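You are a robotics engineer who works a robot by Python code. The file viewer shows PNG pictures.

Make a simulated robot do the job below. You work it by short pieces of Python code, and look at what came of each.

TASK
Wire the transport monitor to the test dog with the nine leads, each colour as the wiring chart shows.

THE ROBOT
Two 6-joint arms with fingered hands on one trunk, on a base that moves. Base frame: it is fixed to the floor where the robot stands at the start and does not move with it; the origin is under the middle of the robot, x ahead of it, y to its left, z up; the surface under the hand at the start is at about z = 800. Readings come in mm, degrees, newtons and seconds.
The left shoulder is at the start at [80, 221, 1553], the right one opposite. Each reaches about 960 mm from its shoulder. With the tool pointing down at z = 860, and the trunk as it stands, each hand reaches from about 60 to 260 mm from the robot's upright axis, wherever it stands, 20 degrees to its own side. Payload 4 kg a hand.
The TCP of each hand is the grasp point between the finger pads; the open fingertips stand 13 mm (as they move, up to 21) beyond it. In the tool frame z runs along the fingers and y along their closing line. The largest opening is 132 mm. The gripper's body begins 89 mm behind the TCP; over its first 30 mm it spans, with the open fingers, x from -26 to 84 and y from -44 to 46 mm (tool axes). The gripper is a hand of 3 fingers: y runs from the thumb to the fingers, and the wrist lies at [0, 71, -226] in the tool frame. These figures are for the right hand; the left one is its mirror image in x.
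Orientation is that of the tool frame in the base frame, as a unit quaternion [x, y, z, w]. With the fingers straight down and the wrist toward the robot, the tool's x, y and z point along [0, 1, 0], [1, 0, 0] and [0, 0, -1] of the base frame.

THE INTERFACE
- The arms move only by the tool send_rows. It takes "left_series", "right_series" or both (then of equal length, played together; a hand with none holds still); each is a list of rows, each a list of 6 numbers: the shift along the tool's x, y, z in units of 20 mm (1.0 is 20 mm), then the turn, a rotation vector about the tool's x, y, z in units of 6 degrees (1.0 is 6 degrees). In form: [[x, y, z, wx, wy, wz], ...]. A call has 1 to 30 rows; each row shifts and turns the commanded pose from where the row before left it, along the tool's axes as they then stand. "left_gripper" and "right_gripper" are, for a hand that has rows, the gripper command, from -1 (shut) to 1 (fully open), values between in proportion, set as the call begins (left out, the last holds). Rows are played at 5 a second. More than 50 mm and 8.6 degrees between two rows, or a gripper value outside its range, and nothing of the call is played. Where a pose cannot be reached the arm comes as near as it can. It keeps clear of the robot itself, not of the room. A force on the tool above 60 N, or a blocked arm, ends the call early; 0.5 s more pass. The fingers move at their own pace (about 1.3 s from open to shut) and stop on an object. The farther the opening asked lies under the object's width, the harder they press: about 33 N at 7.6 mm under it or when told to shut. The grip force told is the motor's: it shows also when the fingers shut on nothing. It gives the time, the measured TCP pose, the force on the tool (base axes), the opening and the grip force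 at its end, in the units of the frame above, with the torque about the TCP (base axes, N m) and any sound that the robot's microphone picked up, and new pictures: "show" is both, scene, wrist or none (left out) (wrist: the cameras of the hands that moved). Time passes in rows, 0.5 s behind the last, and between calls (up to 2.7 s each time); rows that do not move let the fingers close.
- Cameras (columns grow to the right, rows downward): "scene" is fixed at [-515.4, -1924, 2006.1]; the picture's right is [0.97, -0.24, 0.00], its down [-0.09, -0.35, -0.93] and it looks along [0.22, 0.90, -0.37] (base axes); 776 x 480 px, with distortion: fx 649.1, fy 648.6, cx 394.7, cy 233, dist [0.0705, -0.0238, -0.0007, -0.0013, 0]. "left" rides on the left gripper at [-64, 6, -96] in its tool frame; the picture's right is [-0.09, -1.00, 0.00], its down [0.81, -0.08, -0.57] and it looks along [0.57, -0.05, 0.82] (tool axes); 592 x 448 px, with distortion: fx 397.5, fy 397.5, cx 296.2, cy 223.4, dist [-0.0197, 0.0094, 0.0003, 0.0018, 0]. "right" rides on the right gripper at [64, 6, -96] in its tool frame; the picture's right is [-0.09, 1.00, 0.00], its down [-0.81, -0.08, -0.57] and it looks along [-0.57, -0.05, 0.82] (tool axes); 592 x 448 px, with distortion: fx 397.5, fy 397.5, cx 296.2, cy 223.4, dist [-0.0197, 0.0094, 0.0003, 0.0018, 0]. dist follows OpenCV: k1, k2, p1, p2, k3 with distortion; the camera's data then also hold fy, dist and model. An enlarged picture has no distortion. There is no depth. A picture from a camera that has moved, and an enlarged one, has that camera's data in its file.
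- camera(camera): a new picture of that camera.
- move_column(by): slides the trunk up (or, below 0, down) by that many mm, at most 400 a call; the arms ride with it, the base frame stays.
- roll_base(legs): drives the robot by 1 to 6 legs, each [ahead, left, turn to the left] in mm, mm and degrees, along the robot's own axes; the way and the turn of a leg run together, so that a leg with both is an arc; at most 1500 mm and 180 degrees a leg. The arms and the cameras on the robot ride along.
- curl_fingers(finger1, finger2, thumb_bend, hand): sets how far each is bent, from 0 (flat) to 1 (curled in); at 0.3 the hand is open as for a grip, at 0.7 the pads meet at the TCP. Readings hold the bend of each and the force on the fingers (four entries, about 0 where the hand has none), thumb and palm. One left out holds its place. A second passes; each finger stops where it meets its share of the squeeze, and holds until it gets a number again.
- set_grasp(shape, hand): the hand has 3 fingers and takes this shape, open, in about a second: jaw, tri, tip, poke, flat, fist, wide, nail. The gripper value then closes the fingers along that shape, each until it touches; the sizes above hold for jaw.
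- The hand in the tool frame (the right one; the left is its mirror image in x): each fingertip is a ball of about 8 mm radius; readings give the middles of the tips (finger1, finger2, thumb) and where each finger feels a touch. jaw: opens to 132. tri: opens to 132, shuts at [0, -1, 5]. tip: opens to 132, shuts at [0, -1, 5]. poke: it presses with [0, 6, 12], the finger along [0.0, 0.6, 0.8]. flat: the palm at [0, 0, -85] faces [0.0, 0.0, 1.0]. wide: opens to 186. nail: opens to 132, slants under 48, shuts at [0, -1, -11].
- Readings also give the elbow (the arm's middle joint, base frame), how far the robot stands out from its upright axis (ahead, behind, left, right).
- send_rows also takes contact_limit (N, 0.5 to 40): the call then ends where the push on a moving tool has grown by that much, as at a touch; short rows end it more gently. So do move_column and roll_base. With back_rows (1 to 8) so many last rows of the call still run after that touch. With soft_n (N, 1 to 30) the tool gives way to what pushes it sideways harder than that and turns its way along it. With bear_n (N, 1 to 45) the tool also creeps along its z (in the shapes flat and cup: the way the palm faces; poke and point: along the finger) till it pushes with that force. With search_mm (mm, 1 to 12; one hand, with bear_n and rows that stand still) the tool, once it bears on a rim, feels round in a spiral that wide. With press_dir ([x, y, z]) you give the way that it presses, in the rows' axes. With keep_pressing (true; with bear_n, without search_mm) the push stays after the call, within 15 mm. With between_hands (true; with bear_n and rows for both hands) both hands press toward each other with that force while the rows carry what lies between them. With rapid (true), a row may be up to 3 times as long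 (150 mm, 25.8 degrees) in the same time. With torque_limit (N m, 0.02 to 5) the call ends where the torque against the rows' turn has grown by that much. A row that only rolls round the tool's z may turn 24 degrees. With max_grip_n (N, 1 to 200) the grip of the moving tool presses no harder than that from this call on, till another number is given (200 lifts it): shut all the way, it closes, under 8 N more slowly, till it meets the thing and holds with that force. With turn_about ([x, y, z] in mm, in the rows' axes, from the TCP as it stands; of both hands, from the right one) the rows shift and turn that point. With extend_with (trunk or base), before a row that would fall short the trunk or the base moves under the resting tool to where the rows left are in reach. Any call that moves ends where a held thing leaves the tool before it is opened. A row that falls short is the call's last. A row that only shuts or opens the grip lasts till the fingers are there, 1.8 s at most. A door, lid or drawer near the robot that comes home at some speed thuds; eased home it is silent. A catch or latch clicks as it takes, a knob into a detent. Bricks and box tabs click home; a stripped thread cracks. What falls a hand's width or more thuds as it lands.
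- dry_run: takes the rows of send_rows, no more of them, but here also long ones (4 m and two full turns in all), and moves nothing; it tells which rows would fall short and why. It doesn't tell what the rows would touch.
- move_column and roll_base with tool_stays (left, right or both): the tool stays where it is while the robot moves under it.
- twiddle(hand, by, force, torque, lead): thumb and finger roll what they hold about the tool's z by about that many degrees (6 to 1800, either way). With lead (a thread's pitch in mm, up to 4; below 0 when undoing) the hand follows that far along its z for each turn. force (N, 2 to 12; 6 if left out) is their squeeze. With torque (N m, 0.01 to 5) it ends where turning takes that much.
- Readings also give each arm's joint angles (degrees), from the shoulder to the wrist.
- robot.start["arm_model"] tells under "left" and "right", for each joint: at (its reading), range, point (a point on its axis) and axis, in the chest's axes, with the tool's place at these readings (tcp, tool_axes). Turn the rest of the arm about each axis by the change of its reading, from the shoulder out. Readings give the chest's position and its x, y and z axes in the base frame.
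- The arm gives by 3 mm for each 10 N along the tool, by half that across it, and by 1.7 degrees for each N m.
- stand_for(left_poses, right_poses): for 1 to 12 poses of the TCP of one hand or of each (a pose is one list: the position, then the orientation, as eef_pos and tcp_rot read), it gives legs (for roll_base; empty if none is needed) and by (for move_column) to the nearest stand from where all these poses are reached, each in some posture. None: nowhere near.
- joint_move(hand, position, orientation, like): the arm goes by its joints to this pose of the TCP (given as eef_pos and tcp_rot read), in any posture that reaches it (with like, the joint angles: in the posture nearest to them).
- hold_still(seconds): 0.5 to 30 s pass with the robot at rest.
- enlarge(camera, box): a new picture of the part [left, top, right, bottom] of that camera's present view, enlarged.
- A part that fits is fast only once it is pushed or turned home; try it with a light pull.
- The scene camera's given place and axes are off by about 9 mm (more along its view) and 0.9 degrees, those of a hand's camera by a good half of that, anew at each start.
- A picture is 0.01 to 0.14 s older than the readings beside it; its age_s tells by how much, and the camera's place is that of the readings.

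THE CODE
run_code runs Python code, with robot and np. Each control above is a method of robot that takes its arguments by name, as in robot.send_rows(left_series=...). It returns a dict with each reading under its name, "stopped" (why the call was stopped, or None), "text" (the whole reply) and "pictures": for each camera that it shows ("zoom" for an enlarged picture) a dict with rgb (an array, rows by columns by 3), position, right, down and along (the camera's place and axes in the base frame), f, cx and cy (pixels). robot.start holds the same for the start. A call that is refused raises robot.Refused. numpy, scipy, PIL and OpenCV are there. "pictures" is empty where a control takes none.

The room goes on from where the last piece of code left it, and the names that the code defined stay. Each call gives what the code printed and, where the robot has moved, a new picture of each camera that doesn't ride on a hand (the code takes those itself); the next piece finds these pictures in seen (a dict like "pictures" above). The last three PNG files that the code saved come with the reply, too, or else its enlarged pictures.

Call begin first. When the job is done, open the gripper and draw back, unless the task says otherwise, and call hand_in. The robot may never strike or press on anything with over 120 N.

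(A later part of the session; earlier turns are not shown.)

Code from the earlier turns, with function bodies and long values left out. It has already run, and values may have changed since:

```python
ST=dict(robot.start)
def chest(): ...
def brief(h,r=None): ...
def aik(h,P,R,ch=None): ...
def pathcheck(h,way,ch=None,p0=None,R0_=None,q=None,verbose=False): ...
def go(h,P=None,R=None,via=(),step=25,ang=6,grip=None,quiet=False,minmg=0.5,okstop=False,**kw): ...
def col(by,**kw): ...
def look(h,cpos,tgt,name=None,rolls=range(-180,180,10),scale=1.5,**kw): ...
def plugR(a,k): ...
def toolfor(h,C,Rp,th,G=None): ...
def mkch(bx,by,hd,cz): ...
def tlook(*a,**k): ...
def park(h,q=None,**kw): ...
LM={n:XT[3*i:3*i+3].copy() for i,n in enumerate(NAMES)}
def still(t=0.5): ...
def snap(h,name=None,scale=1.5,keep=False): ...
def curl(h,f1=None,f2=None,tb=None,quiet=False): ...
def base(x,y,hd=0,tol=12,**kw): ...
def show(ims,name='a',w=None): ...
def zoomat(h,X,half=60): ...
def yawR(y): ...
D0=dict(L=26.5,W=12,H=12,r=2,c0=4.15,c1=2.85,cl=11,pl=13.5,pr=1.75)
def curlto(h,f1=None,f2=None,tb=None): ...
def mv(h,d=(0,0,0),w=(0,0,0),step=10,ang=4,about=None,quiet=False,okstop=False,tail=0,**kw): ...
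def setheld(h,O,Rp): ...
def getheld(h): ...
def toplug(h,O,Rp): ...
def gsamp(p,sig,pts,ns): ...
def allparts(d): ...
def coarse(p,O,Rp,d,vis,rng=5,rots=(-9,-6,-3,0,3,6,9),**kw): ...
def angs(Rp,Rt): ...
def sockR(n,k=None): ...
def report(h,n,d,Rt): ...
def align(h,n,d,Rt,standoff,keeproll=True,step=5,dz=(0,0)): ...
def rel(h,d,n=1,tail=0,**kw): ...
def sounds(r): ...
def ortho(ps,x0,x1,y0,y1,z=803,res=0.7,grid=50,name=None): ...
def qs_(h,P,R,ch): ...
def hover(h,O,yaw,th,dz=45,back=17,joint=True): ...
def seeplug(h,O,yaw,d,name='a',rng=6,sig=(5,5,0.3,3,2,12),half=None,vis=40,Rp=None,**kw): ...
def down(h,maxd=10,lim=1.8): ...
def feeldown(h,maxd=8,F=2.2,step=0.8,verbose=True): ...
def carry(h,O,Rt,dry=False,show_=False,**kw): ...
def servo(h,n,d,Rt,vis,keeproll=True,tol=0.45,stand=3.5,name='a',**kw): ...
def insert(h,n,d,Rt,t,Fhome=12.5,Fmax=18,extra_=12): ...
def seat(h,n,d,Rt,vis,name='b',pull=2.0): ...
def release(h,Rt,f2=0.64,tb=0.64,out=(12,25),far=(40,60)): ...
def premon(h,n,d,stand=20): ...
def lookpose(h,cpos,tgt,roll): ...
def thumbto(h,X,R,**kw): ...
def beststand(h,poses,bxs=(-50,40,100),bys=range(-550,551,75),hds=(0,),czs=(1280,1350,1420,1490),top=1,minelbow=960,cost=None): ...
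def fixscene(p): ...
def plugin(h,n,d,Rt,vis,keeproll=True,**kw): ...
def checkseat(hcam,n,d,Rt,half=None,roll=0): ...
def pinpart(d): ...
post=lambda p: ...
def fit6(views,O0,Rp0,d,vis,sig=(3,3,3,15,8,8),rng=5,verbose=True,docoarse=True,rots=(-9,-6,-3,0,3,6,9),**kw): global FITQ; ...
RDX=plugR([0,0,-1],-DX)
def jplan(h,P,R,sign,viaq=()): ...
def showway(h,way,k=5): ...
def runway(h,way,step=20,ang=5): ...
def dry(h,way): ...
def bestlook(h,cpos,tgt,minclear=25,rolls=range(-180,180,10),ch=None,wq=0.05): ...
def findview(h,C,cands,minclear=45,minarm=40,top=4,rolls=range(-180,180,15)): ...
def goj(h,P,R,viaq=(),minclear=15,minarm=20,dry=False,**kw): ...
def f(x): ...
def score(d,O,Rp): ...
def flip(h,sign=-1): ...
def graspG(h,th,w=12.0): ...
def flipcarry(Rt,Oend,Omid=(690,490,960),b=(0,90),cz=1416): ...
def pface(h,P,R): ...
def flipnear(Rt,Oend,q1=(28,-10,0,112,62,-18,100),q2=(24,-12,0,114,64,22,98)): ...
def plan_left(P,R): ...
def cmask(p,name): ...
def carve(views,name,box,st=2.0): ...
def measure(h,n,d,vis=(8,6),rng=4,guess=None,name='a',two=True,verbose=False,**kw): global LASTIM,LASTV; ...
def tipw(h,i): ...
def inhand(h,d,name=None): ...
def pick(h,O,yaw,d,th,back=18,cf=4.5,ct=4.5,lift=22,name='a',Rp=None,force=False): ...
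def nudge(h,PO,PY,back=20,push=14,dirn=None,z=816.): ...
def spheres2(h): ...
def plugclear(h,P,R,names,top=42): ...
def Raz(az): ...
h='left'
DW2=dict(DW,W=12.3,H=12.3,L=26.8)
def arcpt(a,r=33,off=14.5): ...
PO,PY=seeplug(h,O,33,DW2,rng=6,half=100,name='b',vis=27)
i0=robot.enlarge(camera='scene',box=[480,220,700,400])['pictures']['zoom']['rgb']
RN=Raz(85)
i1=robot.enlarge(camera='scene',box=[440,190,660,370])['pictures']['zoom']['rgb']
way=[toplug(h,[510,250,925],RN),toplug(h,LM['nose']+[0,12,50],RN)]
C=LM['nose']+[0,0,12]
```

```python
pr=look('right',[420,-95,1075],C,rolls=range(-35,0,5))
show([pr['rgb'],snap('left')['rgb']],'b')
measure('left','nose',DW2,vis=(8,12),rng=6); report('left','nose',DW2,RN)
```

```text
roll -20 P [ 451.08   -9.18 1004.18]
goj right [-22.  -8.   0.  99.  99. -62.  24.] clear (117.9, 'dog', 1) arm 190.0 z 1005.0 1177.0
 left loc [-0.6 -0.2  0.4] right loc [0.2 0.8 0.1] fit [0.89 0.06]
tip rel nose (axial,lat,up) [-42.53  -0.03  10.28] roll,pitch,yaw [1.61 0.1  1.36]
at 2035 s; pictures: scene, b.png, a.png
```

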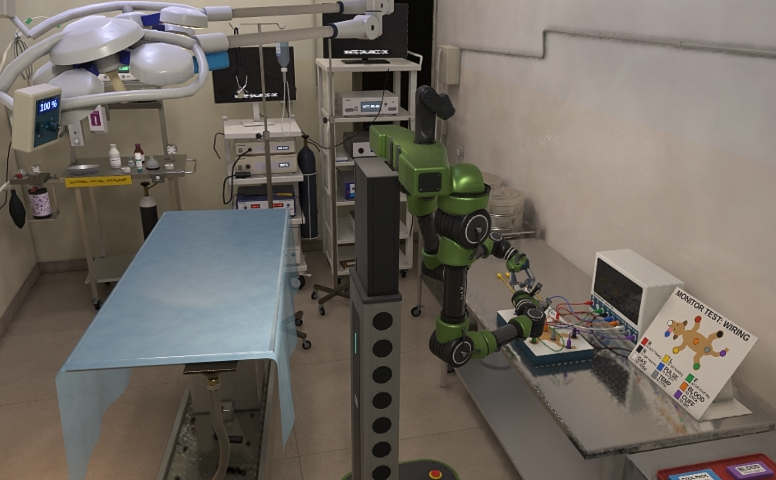

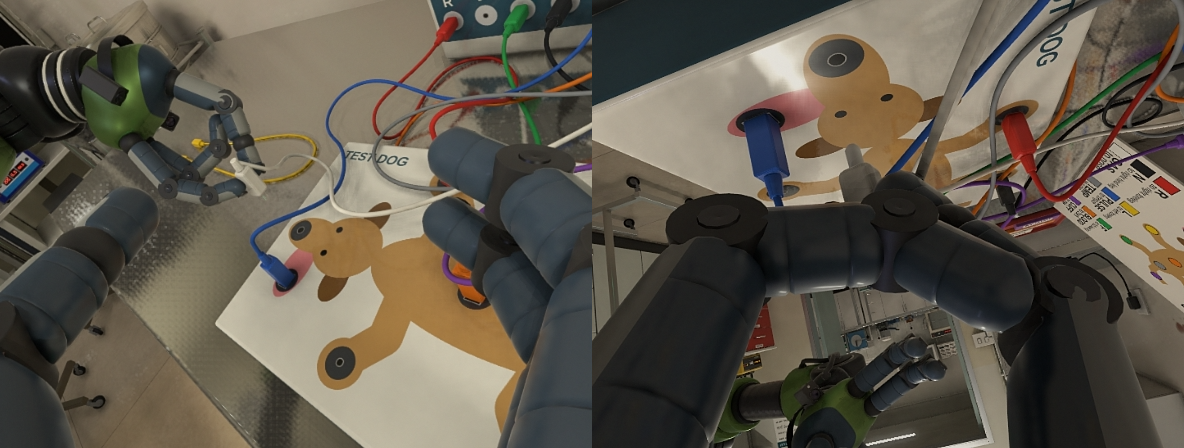

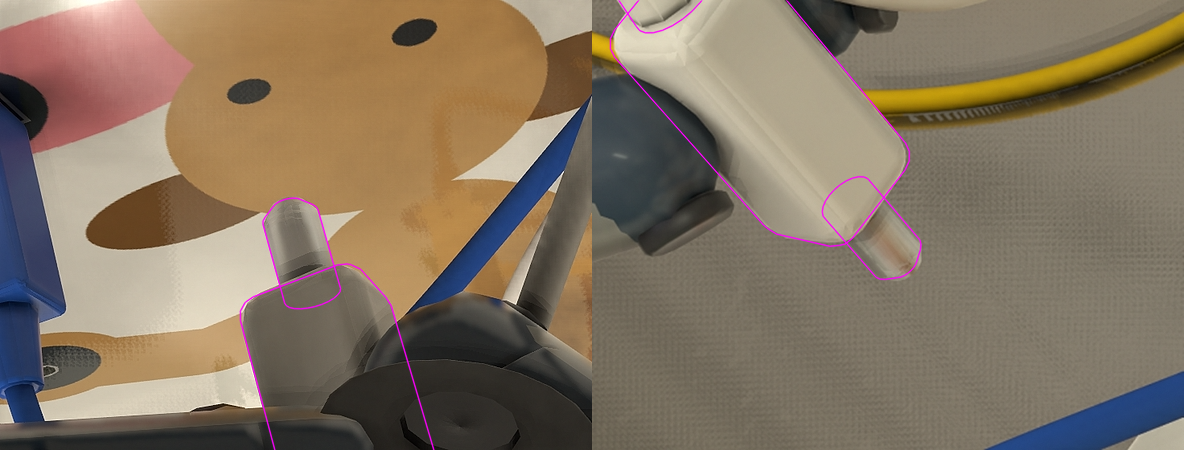

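```python
align(h,'nose',DW2,RN,15,True)
t=servo('left','nose',DW2,RN,(8,12),keeproll=True,name='a'); print(ST['left_mean force'],ST['left_finger forces'])
show([snap('right')['rgb'],snap('left')['rgb']],'b')
```

```text
left loc [ 0.6 -0.3  0.5] right loc [ 0.2  1.  -0. ] fit [0.81 0.06]
tip rel nose (axial,lat,up) [-2.94  0.19  1.83] roll,pitch,yaw [0.62 0.68 0.34]
 left loc [ 0.   0.2 -0.4] right loc [ 0.2  0.9 -0. ] fit [0.81 0.06]
tip rel nose (axial,lat,up) [-2.81  0.14 -0.29] roll,pitch,yaw [1.4  1.21 0.37]
[-0.03, 0.53, -0.19] [0.0, 17.1, 0.1, 0.0, 16.9, 0.1]
at 2039 s; pictures: scene, a.png, b.png
```

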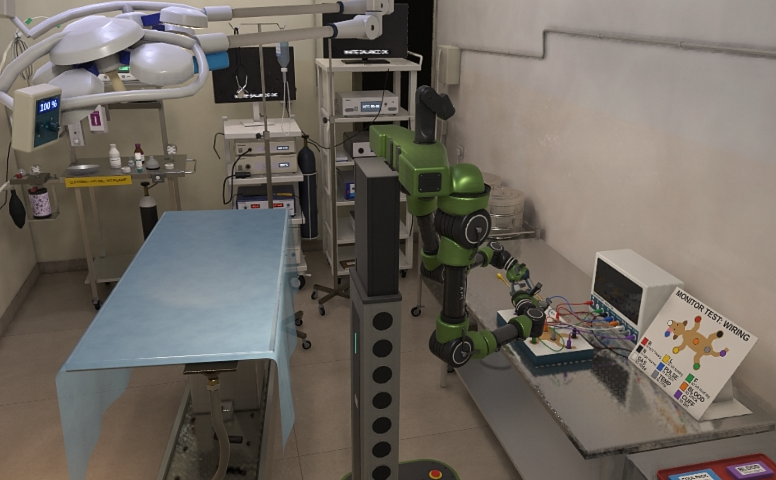

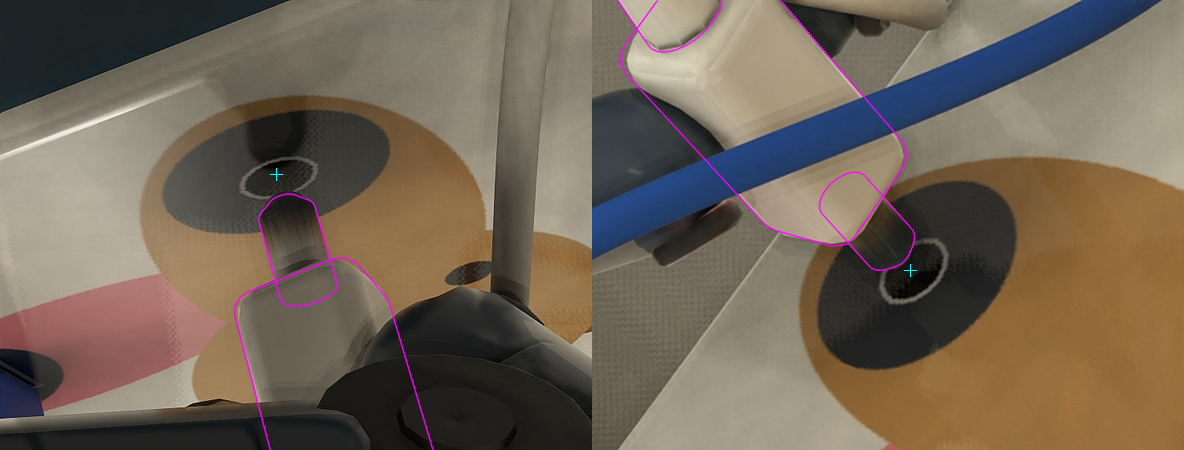

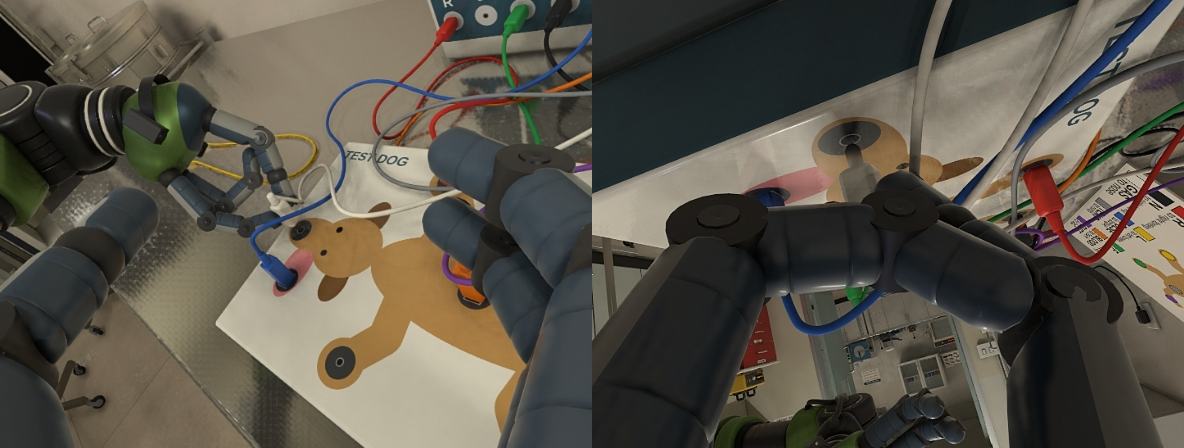

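```python
ok=insert('left','nose',DW2,RN,t); print(ST['left_finger forces'])
if ok: g=seat('left','nose',DW2,RN,(8,12),name='a'); print(ST['left_finger forces'])
show([snap('right')['rgb'],snap('left')['rgb']],'b')
```

```text
0.0:-0.3 1.5:0.9 3.0:2.6 4.5:3.0 6.0:4.2 7.5:5.6 9.0:7.3 10.5:8.7(0,2) 12.0:11.0(0,2) 13.5:12.5(0,2) 15.0:14.3(2,1) 16.5:12.4['heard: snap'] 18.0:15.0 snapped True
[0.0, 21.2, 0.1, 0.0, 19.1, 0.0]
pull -6.5 -4.4 -3.5 -0.6 -0.6 1.2 4.4
 left loc [0. 0. 0.] right loc [-0.1 -0.2 -0.1] fit [0.88 0.07]
face rel socket [-1.5   0.46 -0.54] [2.45 1.66 1.  ]
[0.0, 16.9, 0.0, 0.1, 15.9, 0.0]
at 2056 s; pictures: scene, a.png, b.png
```

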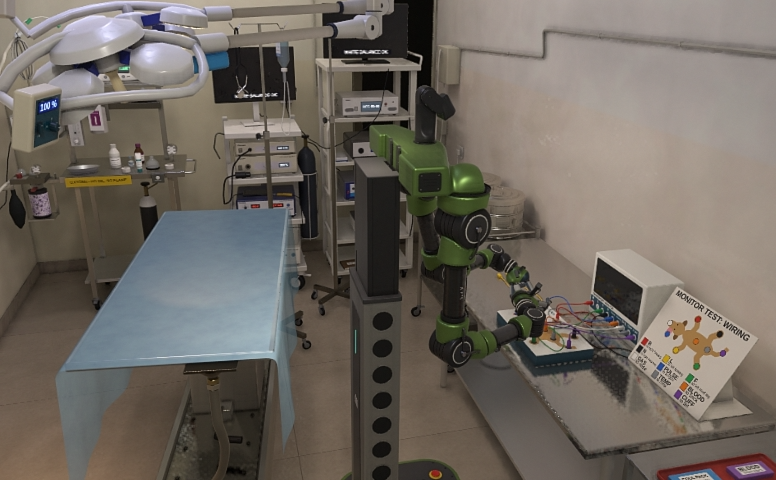

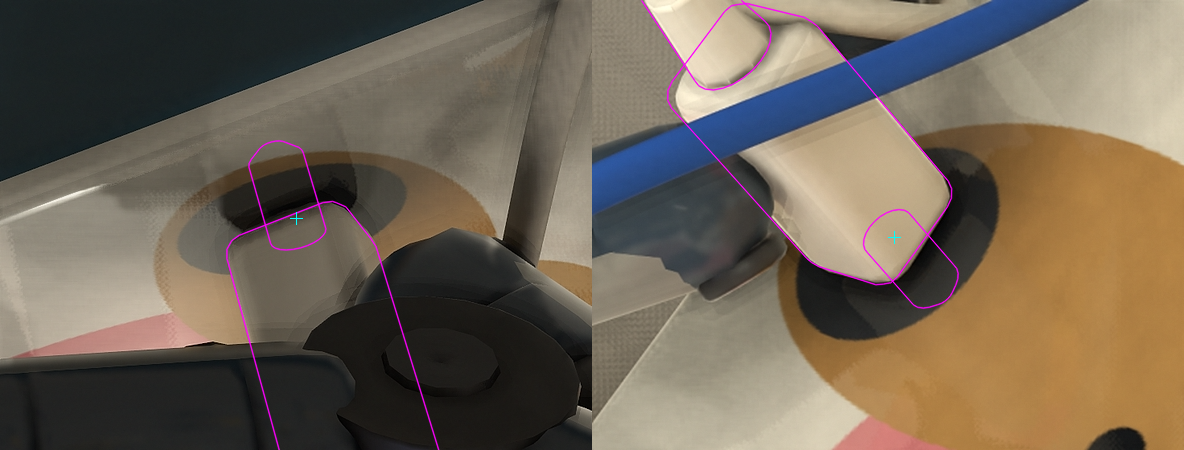

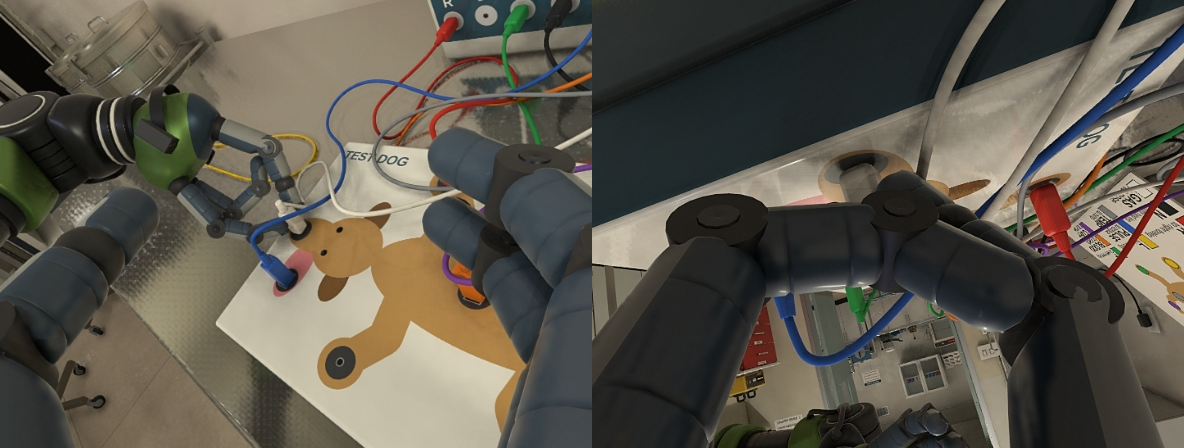

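```python
curl(h,None,0.65,0.675,quiet=True); still(); print(ST['left_fingertips'],ST['left_finger forces'],ST['left_mean force'])
k=RN[:,2]; ims=[]
for dv in (np.array([0,0,8])+k*12,np.array([0,0,12])+k*16):
    r=rel(h,dv,4,1); print(sounds(r),ST[h+'_wrist_force'],ST[h+'_finger forces']); ims.append(zoomat('right',LM['nose']+[0,15,25],90)['rgb'])
show(ims,'a')
```

```text
[[-12.1, -21.3, -43.4], [12.0, 15.6, 4.6], [0.0, -13.6, 4.2]] [0.0, 0.1, 0.0, 0.1, 0.0, 0.0] [0.33, -0.21, 0.18]
[] [-0.4, 0.3, -0.5] [0.0, 0.0, 0.0, 0.0, 0.0, 0.0]
[] [-0.2, -0.3, 0.1] [0.0, 0.0, 0.0, 0.0, 0.1, 0.0]
at 2060 s; pictures: scene, a.png
```

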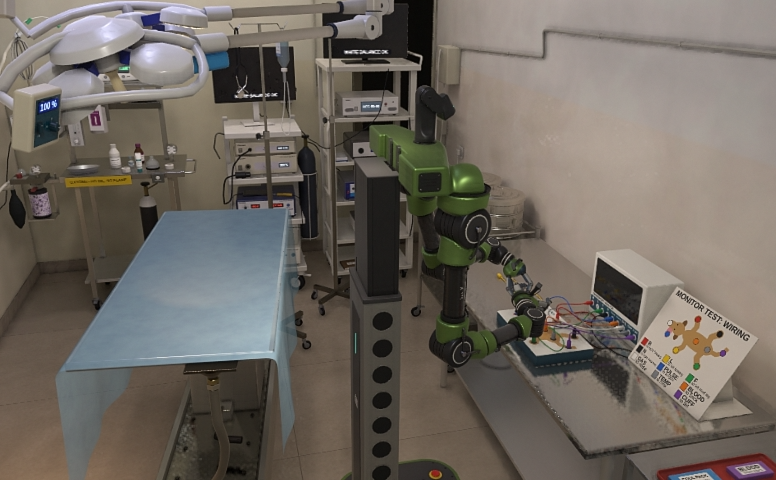

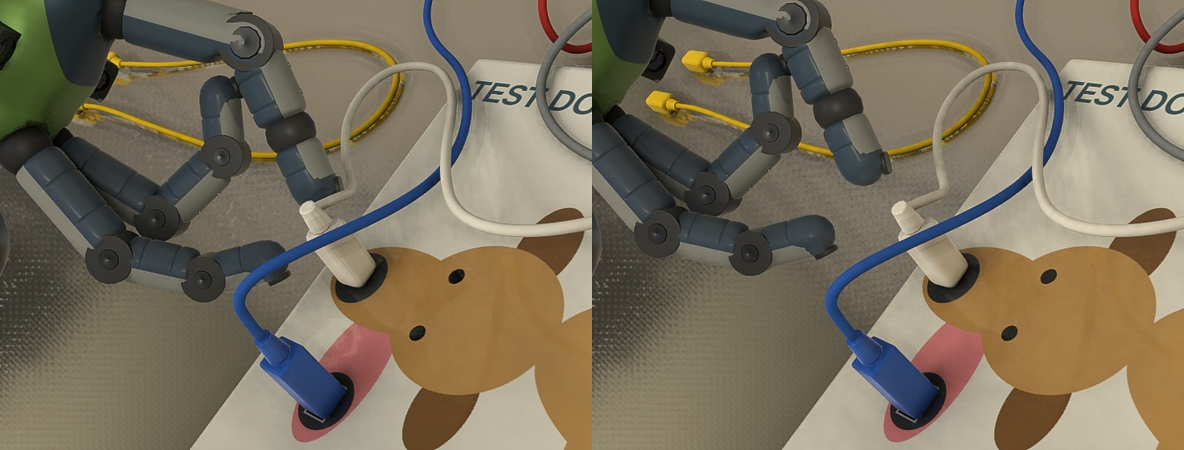

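```python
r=rel(h,np.array([0,0,90])+k*30,6,1); print(sounds(r),ST[h+'_wrist_force'])
a,b=checkseat('right','nose',DW2,RN); show([a,b],'a')
mv('right',[-20,-30,50]); park('right')
curlto('left',0.3,0.3,0.3)
base(0,-30)
p2=tlook('left',[560,400,1200],[570,400,800]); show([ortho([p2],420,720,120,640,z=805,res=0.5,grid=20)],'b')
```

```text
[] [0.6, -0.8, 0.2]
nose face rel socket [-1.02 -0.05  0.07] [ 4.8  -1.59  2.2 ]
right p [ 431.   -42.6 1053.1] z [ 0.65  0.74 -0.18] x [ 0.44 -0.18  0.88] F [0.2, 0.1, 0.4] gap 84.1 gf 0.0 q [-18 -13   0 113  95 -66  34] stop: None
   err [ 0.8 -1.7 -0.5] 0.11
goj right [ 20. -14.   0. 140.   0. -62.  20.] clear (168.3, 'dog', 1) arm 246.0 z 1053.0 1196.0
bend [0.32, 0.3, 0.3] tips [[-12.2, 70.9, 5.4], [11.7, 73.2, 5.9], [0.4, -74.7, 4.0]]
base [3.7, -30.0, 0.2] chest [   3.3  -30.2 1416.3]
roll -30 P [ 564.62  401.01 1084.56]
goj left [ 32.  14.   0. 120.  42. -99.  90.] clear (132.2, 'table', 1) arm 373.0 z 976.0 1085.0
at 2078 s; pictures: scene, a.png, b.png
```

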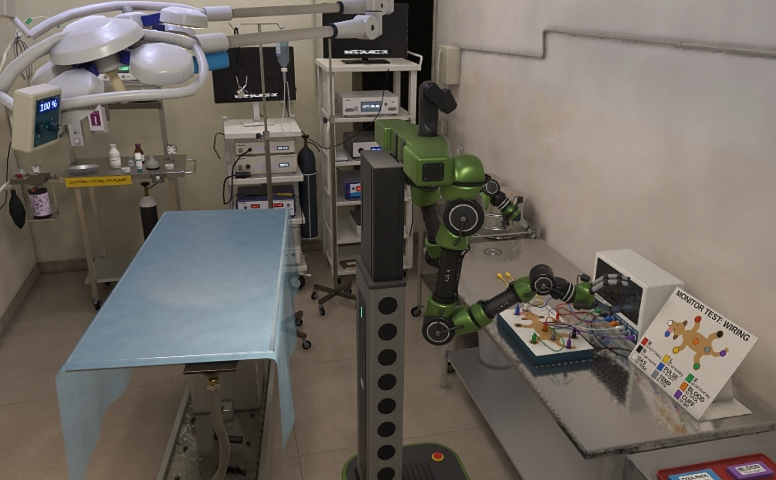

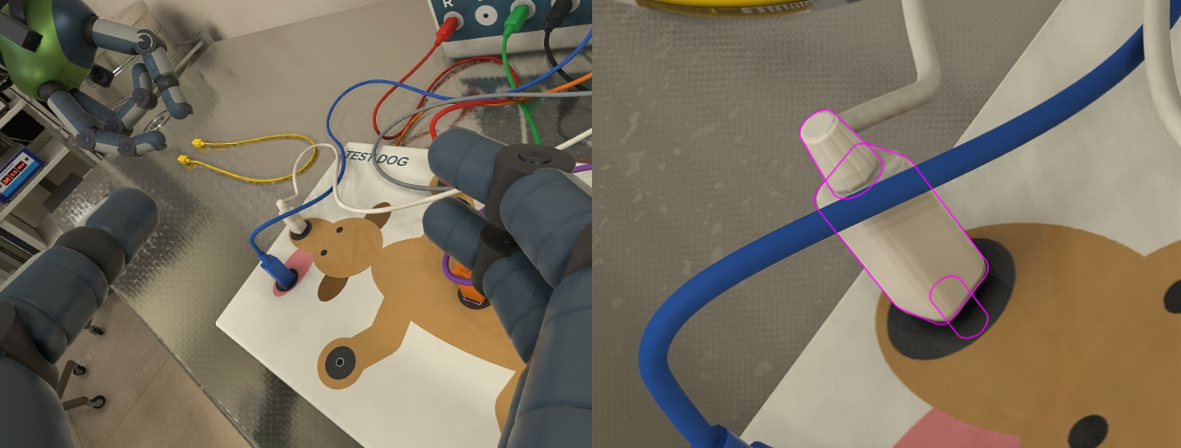

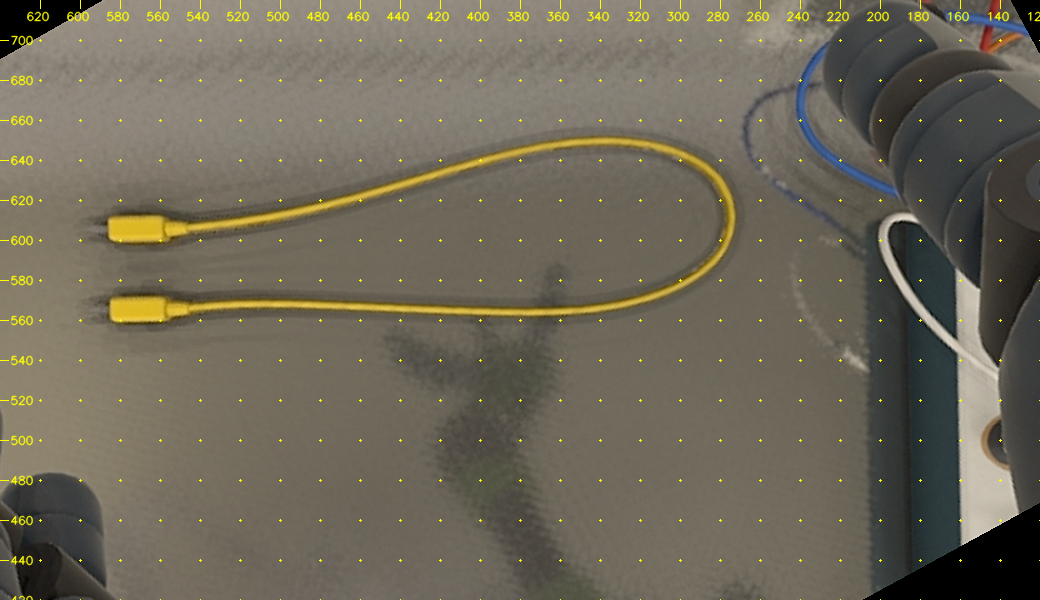

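```python
col(1353-chest()[0][2]); curlto('left',0.45,0.58,0.58)
O=np.array([565.5,585,806.])
hover('left',O,91,40,dz=50)
PO,PY=seeplug('left',O,91,D0,rng=6,half=90,name='b'); print(FITQ)
for b in [(-30,-90),(-30,-30),(-30,30),(0,-30)]:
    ch=mkch(*b,0,1416); print(b,[[ (t[0].round().astype(int).tolist(),round(t[1])) for t in aik('left',*toolfor(h,LM['LF']+[-4,0,dz],RDX,40),ch) if t[0][5]>0][:1] for dz in (15,70,160)])
if FITQ[0]>0.85 and FITQ[1]<0.08: pick(h,PO,PY,D0,40)
```

```text
chest [   4.7  -29.4 1354.2]
bend [0.45, 0.56, 0.57] tips [[-12.2, 49.5, 5.3], [12.5, 29.8, 5.5], [0.1, -30.6, 3.9]]
goj left [ 27.  17.   0.  84.  -6. -58. 110.] clear (36.2, 'table', 2) arm 374.0 z 862.0 1008.0
fit6 [-3.47  0.91 -0.07 -1.83 -0.64  0.13] coarse [(0.81, [0.3, 3.8], 0)] pts [(238, 243)] med 0.05
plug at [564.65 581.51 805.93] yaw 91.1 roll,pitch [-1.83 -0.63]
(0.9794238683127572, 0.045246716880370845)
(-30, -90) [[([-35, -21, 0, 110, 113, 74, 121], 37)], [([-35, -22, 0, 120, 115, 78, 113], 27)], [([-35, -19, 0, 133, 117, 85, 98], 14)]]
(-30, -30) [[([-45, -15, 0, 106, 113, 84, 124], 31)], [([-45, -16, 0, 115, 113, 88, 116], 27)], [([-45, -13, 0, 128, 113, 94, 101], 19)]]
(-30, 30) [[([-52, -9, 0, 100, 112, 91, 126], 24)], [([-52, -9, 0, 109, 112, 95, 118], 20)], [([-52, -6, 0, 122, 110, 100, 103], 15)]]
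(0, -30) [[([-50, -18, 0, 108, 112, 88, 127], 27)], [([-50, -19, 0, 118, 112, 92, 118], 23)], [([-50, -16, 0, 131, 111, 98, 103], 16)]]
bend [0.99, 0.65, 0.67] tips [[-12.2, -21.6, -42.2], [12.1, 16.1, 5.7], [-0.4, -13.8, 3.4]]
feel 7 Fz 6.35 tips z [813.5  810.68] ff [0.0, 0.0, 0.0, 0.0, 7.4, 0.0] [None, None, [5.2, -15.1, 16.2]]
closed [[12.3, 11.8, 4.8], [-0.4, -8.7, 3.7]] 15.0 [1.6, -0.5, 3.1]
face rel pinch [18.43  0.94 -4.89] [-1.15 -0.99  3.69] ff [0.0, 15.1, 0.1, 0.0, 14.9, 0.1] [[12.3, 11.8, 4.8], [-0.4, -8.7, 3.7]] [None, [10.1, 7.8, 4.1], [3.1, -3.7, 3.4]] [0.94 0.04]
face rel pinch [18.43  0.93 -4.91] [-1.14 -0.83  3.58] ff [0.1, 15.1, 0.1, 0.0, 15.1, 0.0] [[12.3, 11.8, 4.8], [-0.4, -8.7, 3.7]] [None, [8.4, 7.6, 3.5], [2.8, -4.5, 4.1]] [0.96 0.04]
at 2105 s; pictures: scene, b.png, a.png
```

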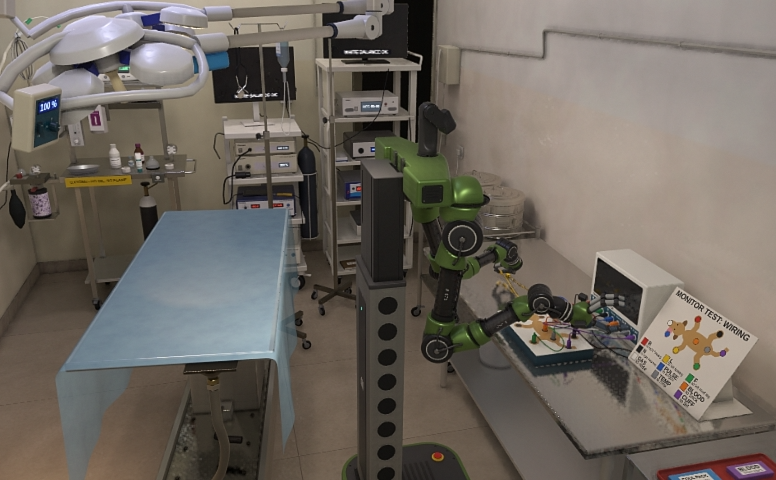

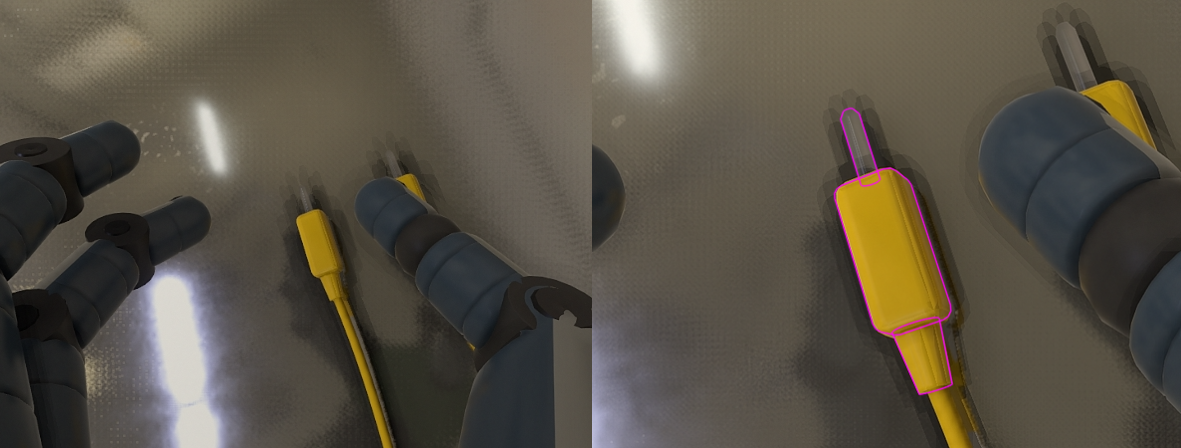

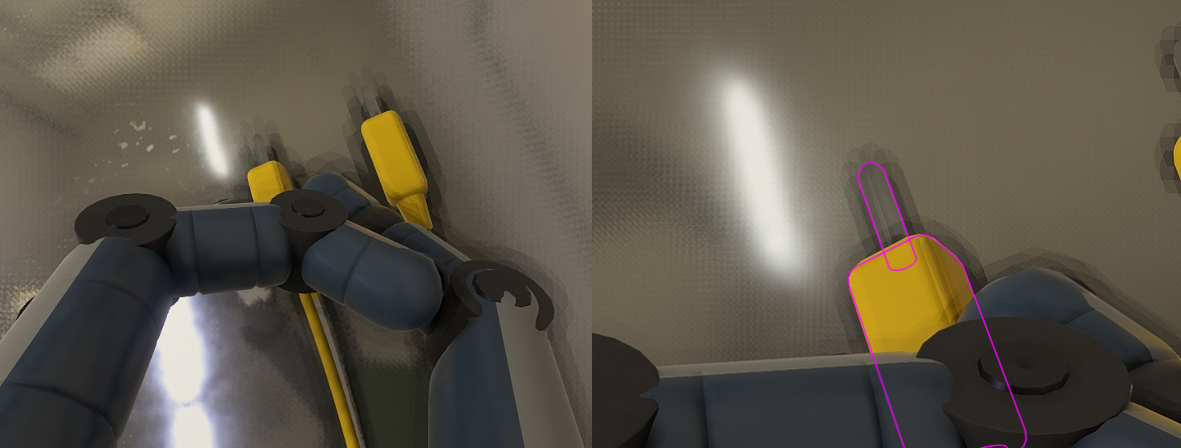

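```python
O,Rp=getheld(h)
go(h,*toplug(h,O+[-12,-10,40],Rp),step=7,ang=2,quiet=True); still(0.5); inhand(h,D0)
go(h,*toplug(h,[490,510,955],yawR(88)),step=9,ang=2,quiet=True)
col(1416-chest()[0][2],tool_stays=h); brief(h)
flipnear(RDX,[510,340,1010]); inhand(h,D0)
go(h,*toplug(h,[520,200,1030],RDX),step=10,ang=3,quiet=True)
base(-25,-50); 
go(h,*toplug(h,[490,60,1020],RDX),step=10,ang=3,quiet=True)
go(h,*toplug(h,LM['LF']+[0,0,48],RDX),via=[toplug(h,LM['LF']+[5,0,130],RDX)],step=10,ang=3,quiet=True); brief(h)
C=LM['LF']+[0,0,14]
o=findview('right',C,[C+[dx,dy,dz] for dx in (-20,40,100) for dy in (-240,-290) for dz in (190,230)],top=10,minclear=60)
snap(h,'a');
```

```text
face rel pinch [18.94  1.12 -5.58] [-1.67 -1.51  3.13] ff [0.0, 15.2, 0.0, 0.0, 15.2, 0.0] [[12.3, 11.8, 4.8], [-0.4, -8.7, 3.7]] [None, [8.8, 7.4, 4.2], [2.5, -4.0, 3.8]] [0.94 0.06]
chest [   3.7  -30.2 1413.3]
left p [493.9 489.7 966.4] z [ 0.05  0.75 -0.66] x [-0.56 -0.52 -0.65] F [-0.3, 0.2, 0.0] gap 36.0 gf 15.5 q [ 25   1   0 113  -3 -73 105] stop: None
left p [ 564.   414.9 1001.1] z [ 0.74  0.38 -0.56] x [ 0.21 -0.91 -0.34] F [0.2, -0.9, -0.1] gap 36.0 gf 15.4 q [ 28 -11   0 113  63 -19  99] stop: None
left p [ 505.2  492.4 1068.8] z [ 0.57  0.76 -0.31] x [ 0.75 -0.63 -0.19] F [-0.5, 0.6, -0.1] gap 36.0 gf 14.9 q [ 24 -13   0 115  63  22  99] stop: None
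left p [ 499.7  345.5 1030.6] z [ 0.65  0.05 -0.75] x [ 0.66 -0.53  0.54] F [-0.2, 0.2, 0.3] gap 36.0 gf 15.7 q [ 19 -15   0 134 157  52  56] stop: None
[[12.3, 11.8, 4.8], [-0.4, -8.7, 3.7]] 15.7
face rel pinch [19.22  0.52 -5.35] [-0.11 -2.7   1.72] ff [0.0, 15.4, 0.0, 0.1, 15.3, 0.0] [[12.3, 11.8, 4.8], [-0.4, -8.7, 3.7]] [None, [9.5, 6.6, 4.1], [2.5, -3.7, 4.2]] [0.97 0.04]
base [-27.4, -54.5, 0.0] chest [ -24.2  -50.4 1413.2]
left p [419.8  56.5 913.2] z [ 0.65  0.05 -0.76] x [ 0.66 -0.53  0.54] F [-0.3, 0.6, -0.8] gap 36.0 gf 15.3 q [-44 -18   0 116 111  85 114] stop: None
(5.6, [411, -188, 1089], 0, 25, (113.3, 'dog', 1), 95, [4, -21, 0, 122, 89, -71, 68])
(5.5, [411, -238, 1089], 15, 21, (119.9, 'dog', 1), 135, [11, -23, 0, 126, 88, -68, 83])
(5.2, [411, -188, 1049], 0, 34, (79.1, 'dog', 1), 86, [4, -21, 0, 113, 97, -71, 58])
(5.1, [411, -238, 1049], 15, 29, (85.6, 'dog', 1), 133, [12, -23, 0, 118, 96, -69, 74])
(5.0, [471, -188, 1089], 15, 23, (118.0, 'dog', 1), 132, [-1, -11, 0, 124, 66, -64, 111])
(4.8, [471, -238, 1089], 15, 24, (124.3, 'dog', 1), 170, [9, -11, 0, 123, 75, -70, 108])
(4.7, [471, -238, 1049], 15, 30, (91.0, 'dog', 1), 156, [9, -13, 0, 117, 81, -67, 104])
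(4.6, [471, -188, 1049], 15, 29, (84.6, 'dog', 1), 119, [-1, -13, 0, 118, 73, -60, 106])
(3.0, [531, -188, 1089], 0, 35, (121.2, 'dog', 1), 161, [3, 1, 0, 112, 73, -78, 110])
(2.9, [531, -188, 1049], 0, 40, (88.9, 'dog', 1), 144, [3, -1, 0, 107, 76, -74, 109])
at 2137 s; pictures: scene, a.png
```

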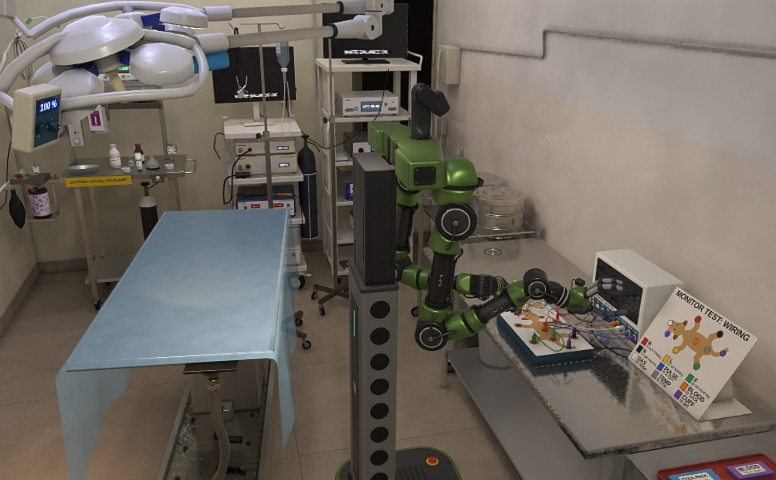

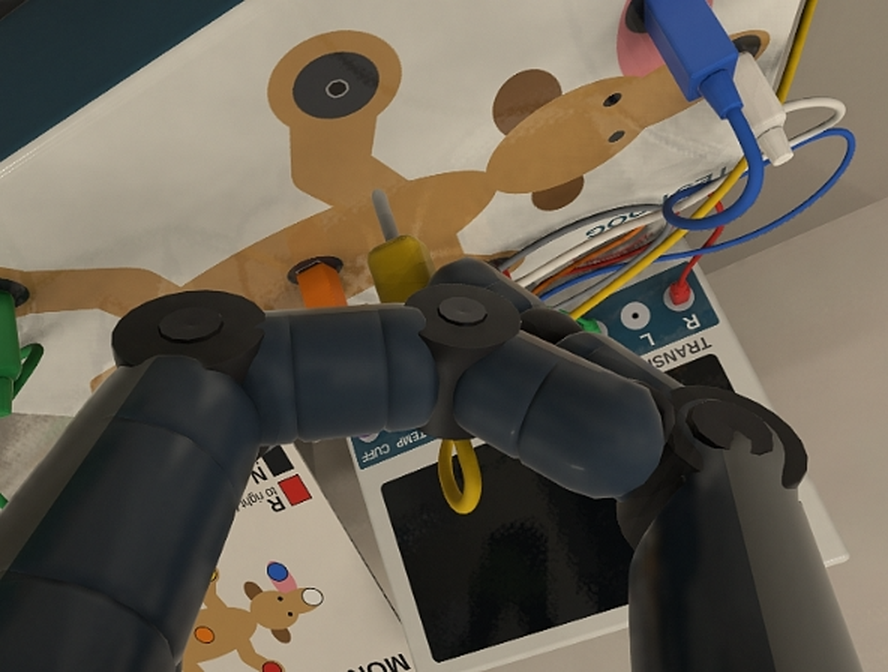

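```python
pr=look('right',[480,-205,1060],C,rolls=range(0,30,5))
show([pr['rgb'],snap('left')['rgb']],'c')
measure('left','LF',D0,vis=(8,10),rng=6,name='b'); t,an=report('left','LF',D0,RDX)
if FITQ[0]>0.8: t=servo('left','LF',D0,RDX,(8,10),keeproll=True,name='a'); print(ST['left_mean force'],ST['left_finger forces'])
```

```text
roll 15 P [ 465.26 -115.4   988.57]
goj right [  2. -11.   0. 119.  72. -65. 110.] clear (97.2, 'dog', 1) arm 153.0 z 989.0 1187.0
 left loc [ 0.  -0.1  0.1] right loc [-0.2  0.   0.1] fit [0.9  0.04]
tip rel LF (axial,lat,up) [-34.67  -2.31   3.7 ] roll,pitch,yaw [ 1.36 -6.13 -2.93]
 left loc [ 0.2 -0.1  0.4] right loc [-0.2  0.   0.1] fit [0.87 0.06]
tip rel LF (axial,lat,up) [-2.78 -0.14  0.53] roll,pitch,yaw [2.15 0.29 0.15]
[0.08, 0.44, -0.38] [0.0, 15.7, 0.1, 0.1, 15.6, 0.0]
at 2146 s; pictures: scene, c.png, b.png, a.png
```

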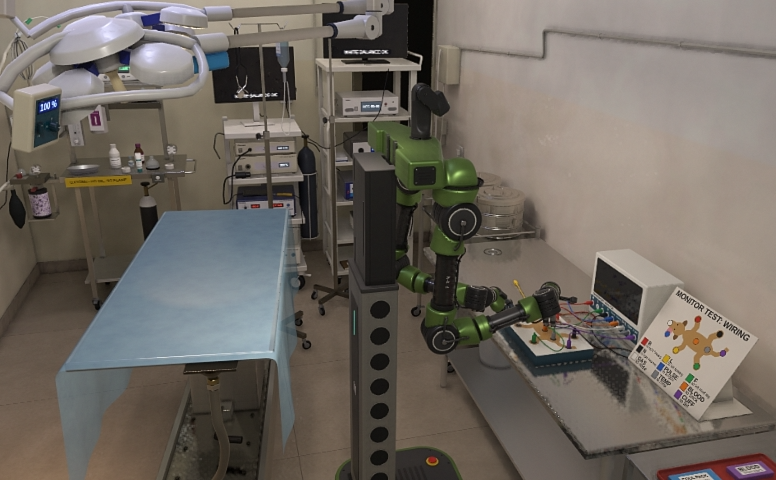

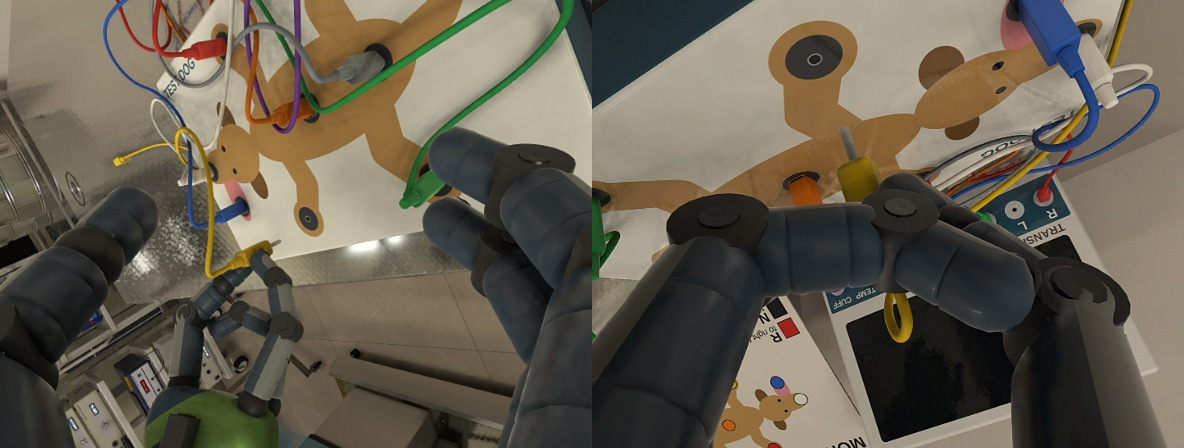

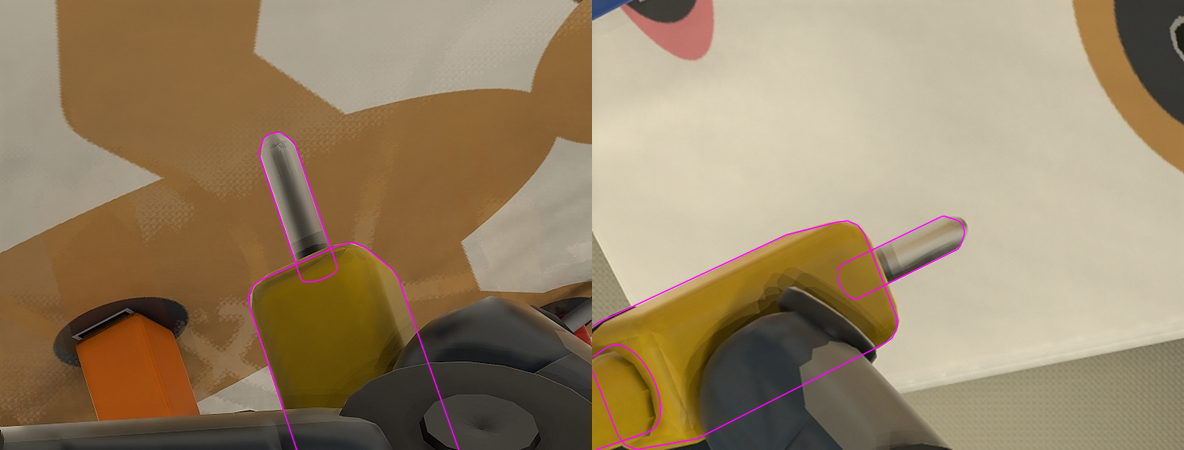

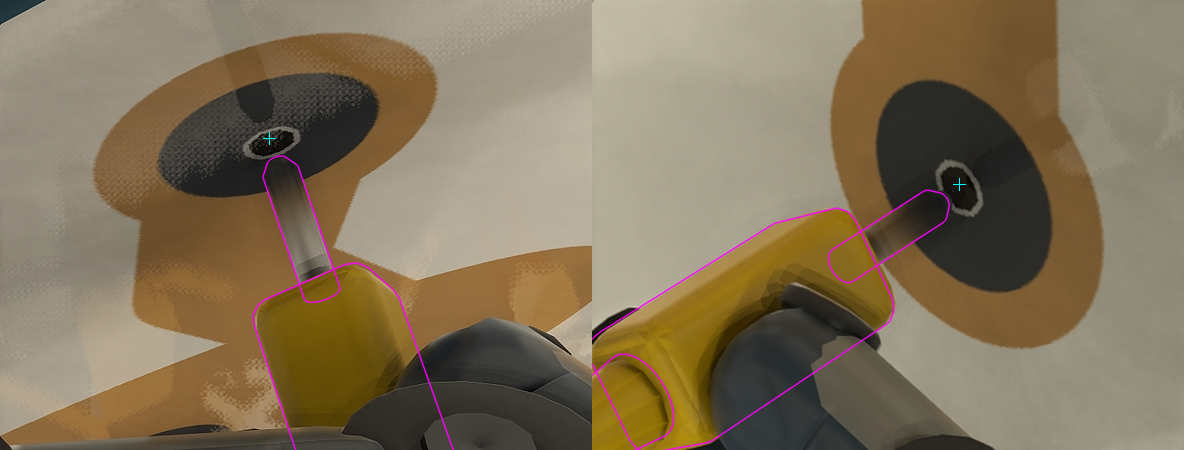

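```python
ok=insert('left','LF',D0,RDX,t); print(ST['left_finger forces'])
if ok:
    g=seat('left','LF',D0,RDX,(8,10),name='b')
    setheld(h,LM['LF']+[0,0,1],RDX)
    release('left',RDX,f2=0.64,tb=0.65,out=(18,28),far=(90,15))
    a,b=checkseat('right','LF',D0,RDX); show([a,b],'a')
```

```text
0.0:-0.1 1.5:0.3 3.0:0.5 4.5:2.0 6.0:2.9 7.5:2.7 9.0:3.0 10.5:4.8 12.0:6.6(-0,2) 13.5:8.4 15.0:9.9(-0,2) 16.5:9.0['heard: snap'] 18.0:8.1 19.5:9.9(0,2) 21.0:12.2 22.5:14.9(0,2) snapped True
[0.1, 18.0, 0.0, 0.0, 18.2, 0.0]
pull -5.1 -3.0 -2.7 -0.5 2.1
 left loc [0. 0. 0.] right loc [0. 0. 0.] fit [0.79 0.08]
face rel socket [-0.07 -0.36 -0.04] [ 2.04 -9.61 -0.39]
released F [-0.47, -0.29, -0.21] [0.1, 0.0, 0.0, 0.1, 0.1, 0.0]
F [0.4, -0.5, -1.0] []
F [-0.1, 0.4, -0.8] []
LF face rel socket [ 1.88 -0.08 -0.72] [ 1.19 -0.09  0.76]
at 2168 s; pictures: scene, b.png, a.png
```

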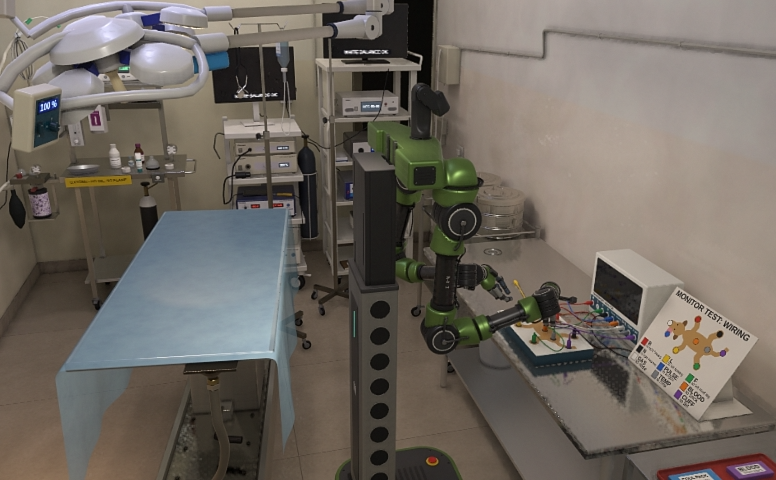

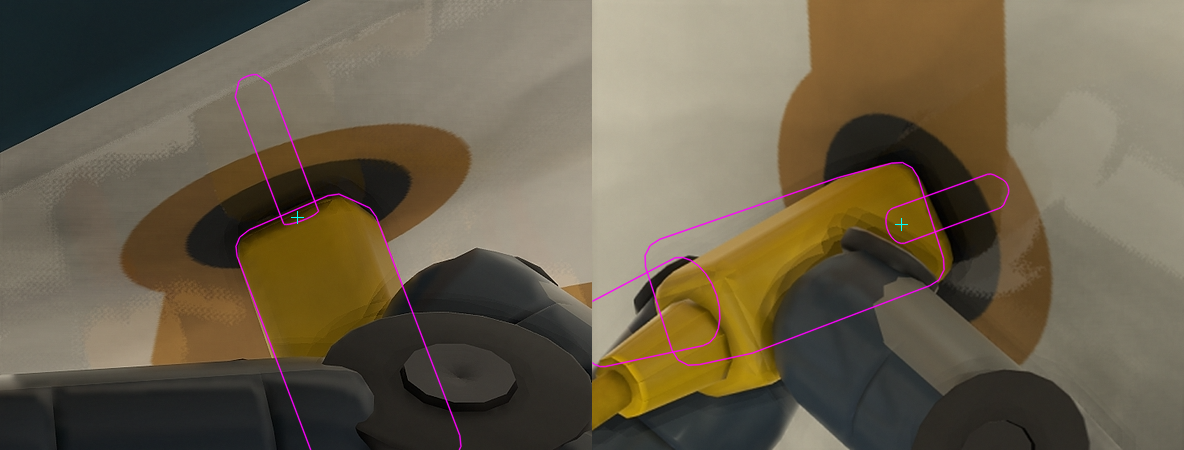

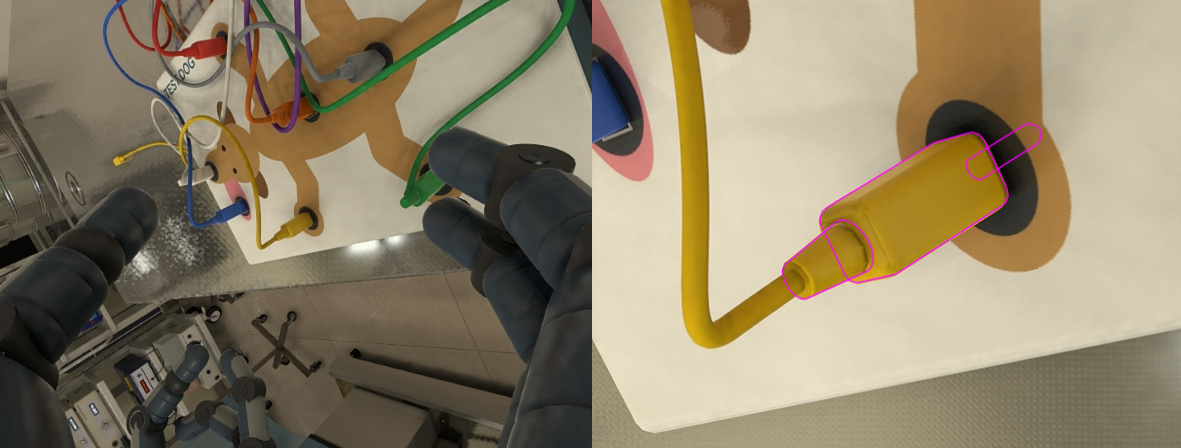

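```python
mv('right',[-20,-30,50]); park('right')
O,Rp=getheld('left')
go('left',*toplug('left',[540,170,1060],RDX),via=[toplug('left',[O[0]+20,O[1],1030],RDX)],quiet=True)
flip('left')
curlto('left',0.3,0.3,0.3); base(0,-30)
p2=tlook('left',[560,360,1220],[580,370,800])
o2=ortho([p2],400,760,60,640,z=804,res=0.6)
show([p2['rgb']],'a'); show([o2],'c')
```

```text
right p [ 445.3 -143.8 1037.6] z [ 0.39  0.54 -0.74] x [ 0.85 -0.52  0.06] F [-0.7, 0.1, 1.1] gap 84.1 gf 0.0 q [  9 -12   0 129  71 -73 118] stop: None
   err [-2.8  0.3 -1. ] 0.18
goj right [ 20. -14.   0. 140.   0. -62.  20.] clear (145.4, 'dog', 1) arm 179.0 z 1031.0 1193.0
194.9
left p [ 592.7  170.2 1157.8] z [ 0.91  0.39 -0.15] x [ 0.31 -0.87 -0.39] F [0.4, 0.0, -0.2] gap 34.2 gf 0.1 q [-12  -8   0 119  66  18  80] stop: None
left p [ 590.7   32.4 1099.5] z [ 0.93 -0.1  -0.34] x [-0.31 -0.72 -0.62] F [-0.2, 0.5, 0.3] gap 34.2 gf 0.0 q [-12  -8   0 119  64 -22  82] stop: None
bend [0.32, 0.3, 0.3] tips [[-12.0, 71.3, 6.3], [11.3, 73.1, 5.1], [-0.1, -75.2, 5.0]]
base [1.5, -27.8, -0.3] chest [   1.8  -27.2 1413.8]
roll -30 P [ 567.23  363.75 1104.75]
goj left [ 26.  13.   0. 125.  38. -99.  95.] clear (159.6, 'monitor', 1) arm 284.0 z 1103.0 1115.0
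at 2195 s; pictures: scene, a.png, c.png
```

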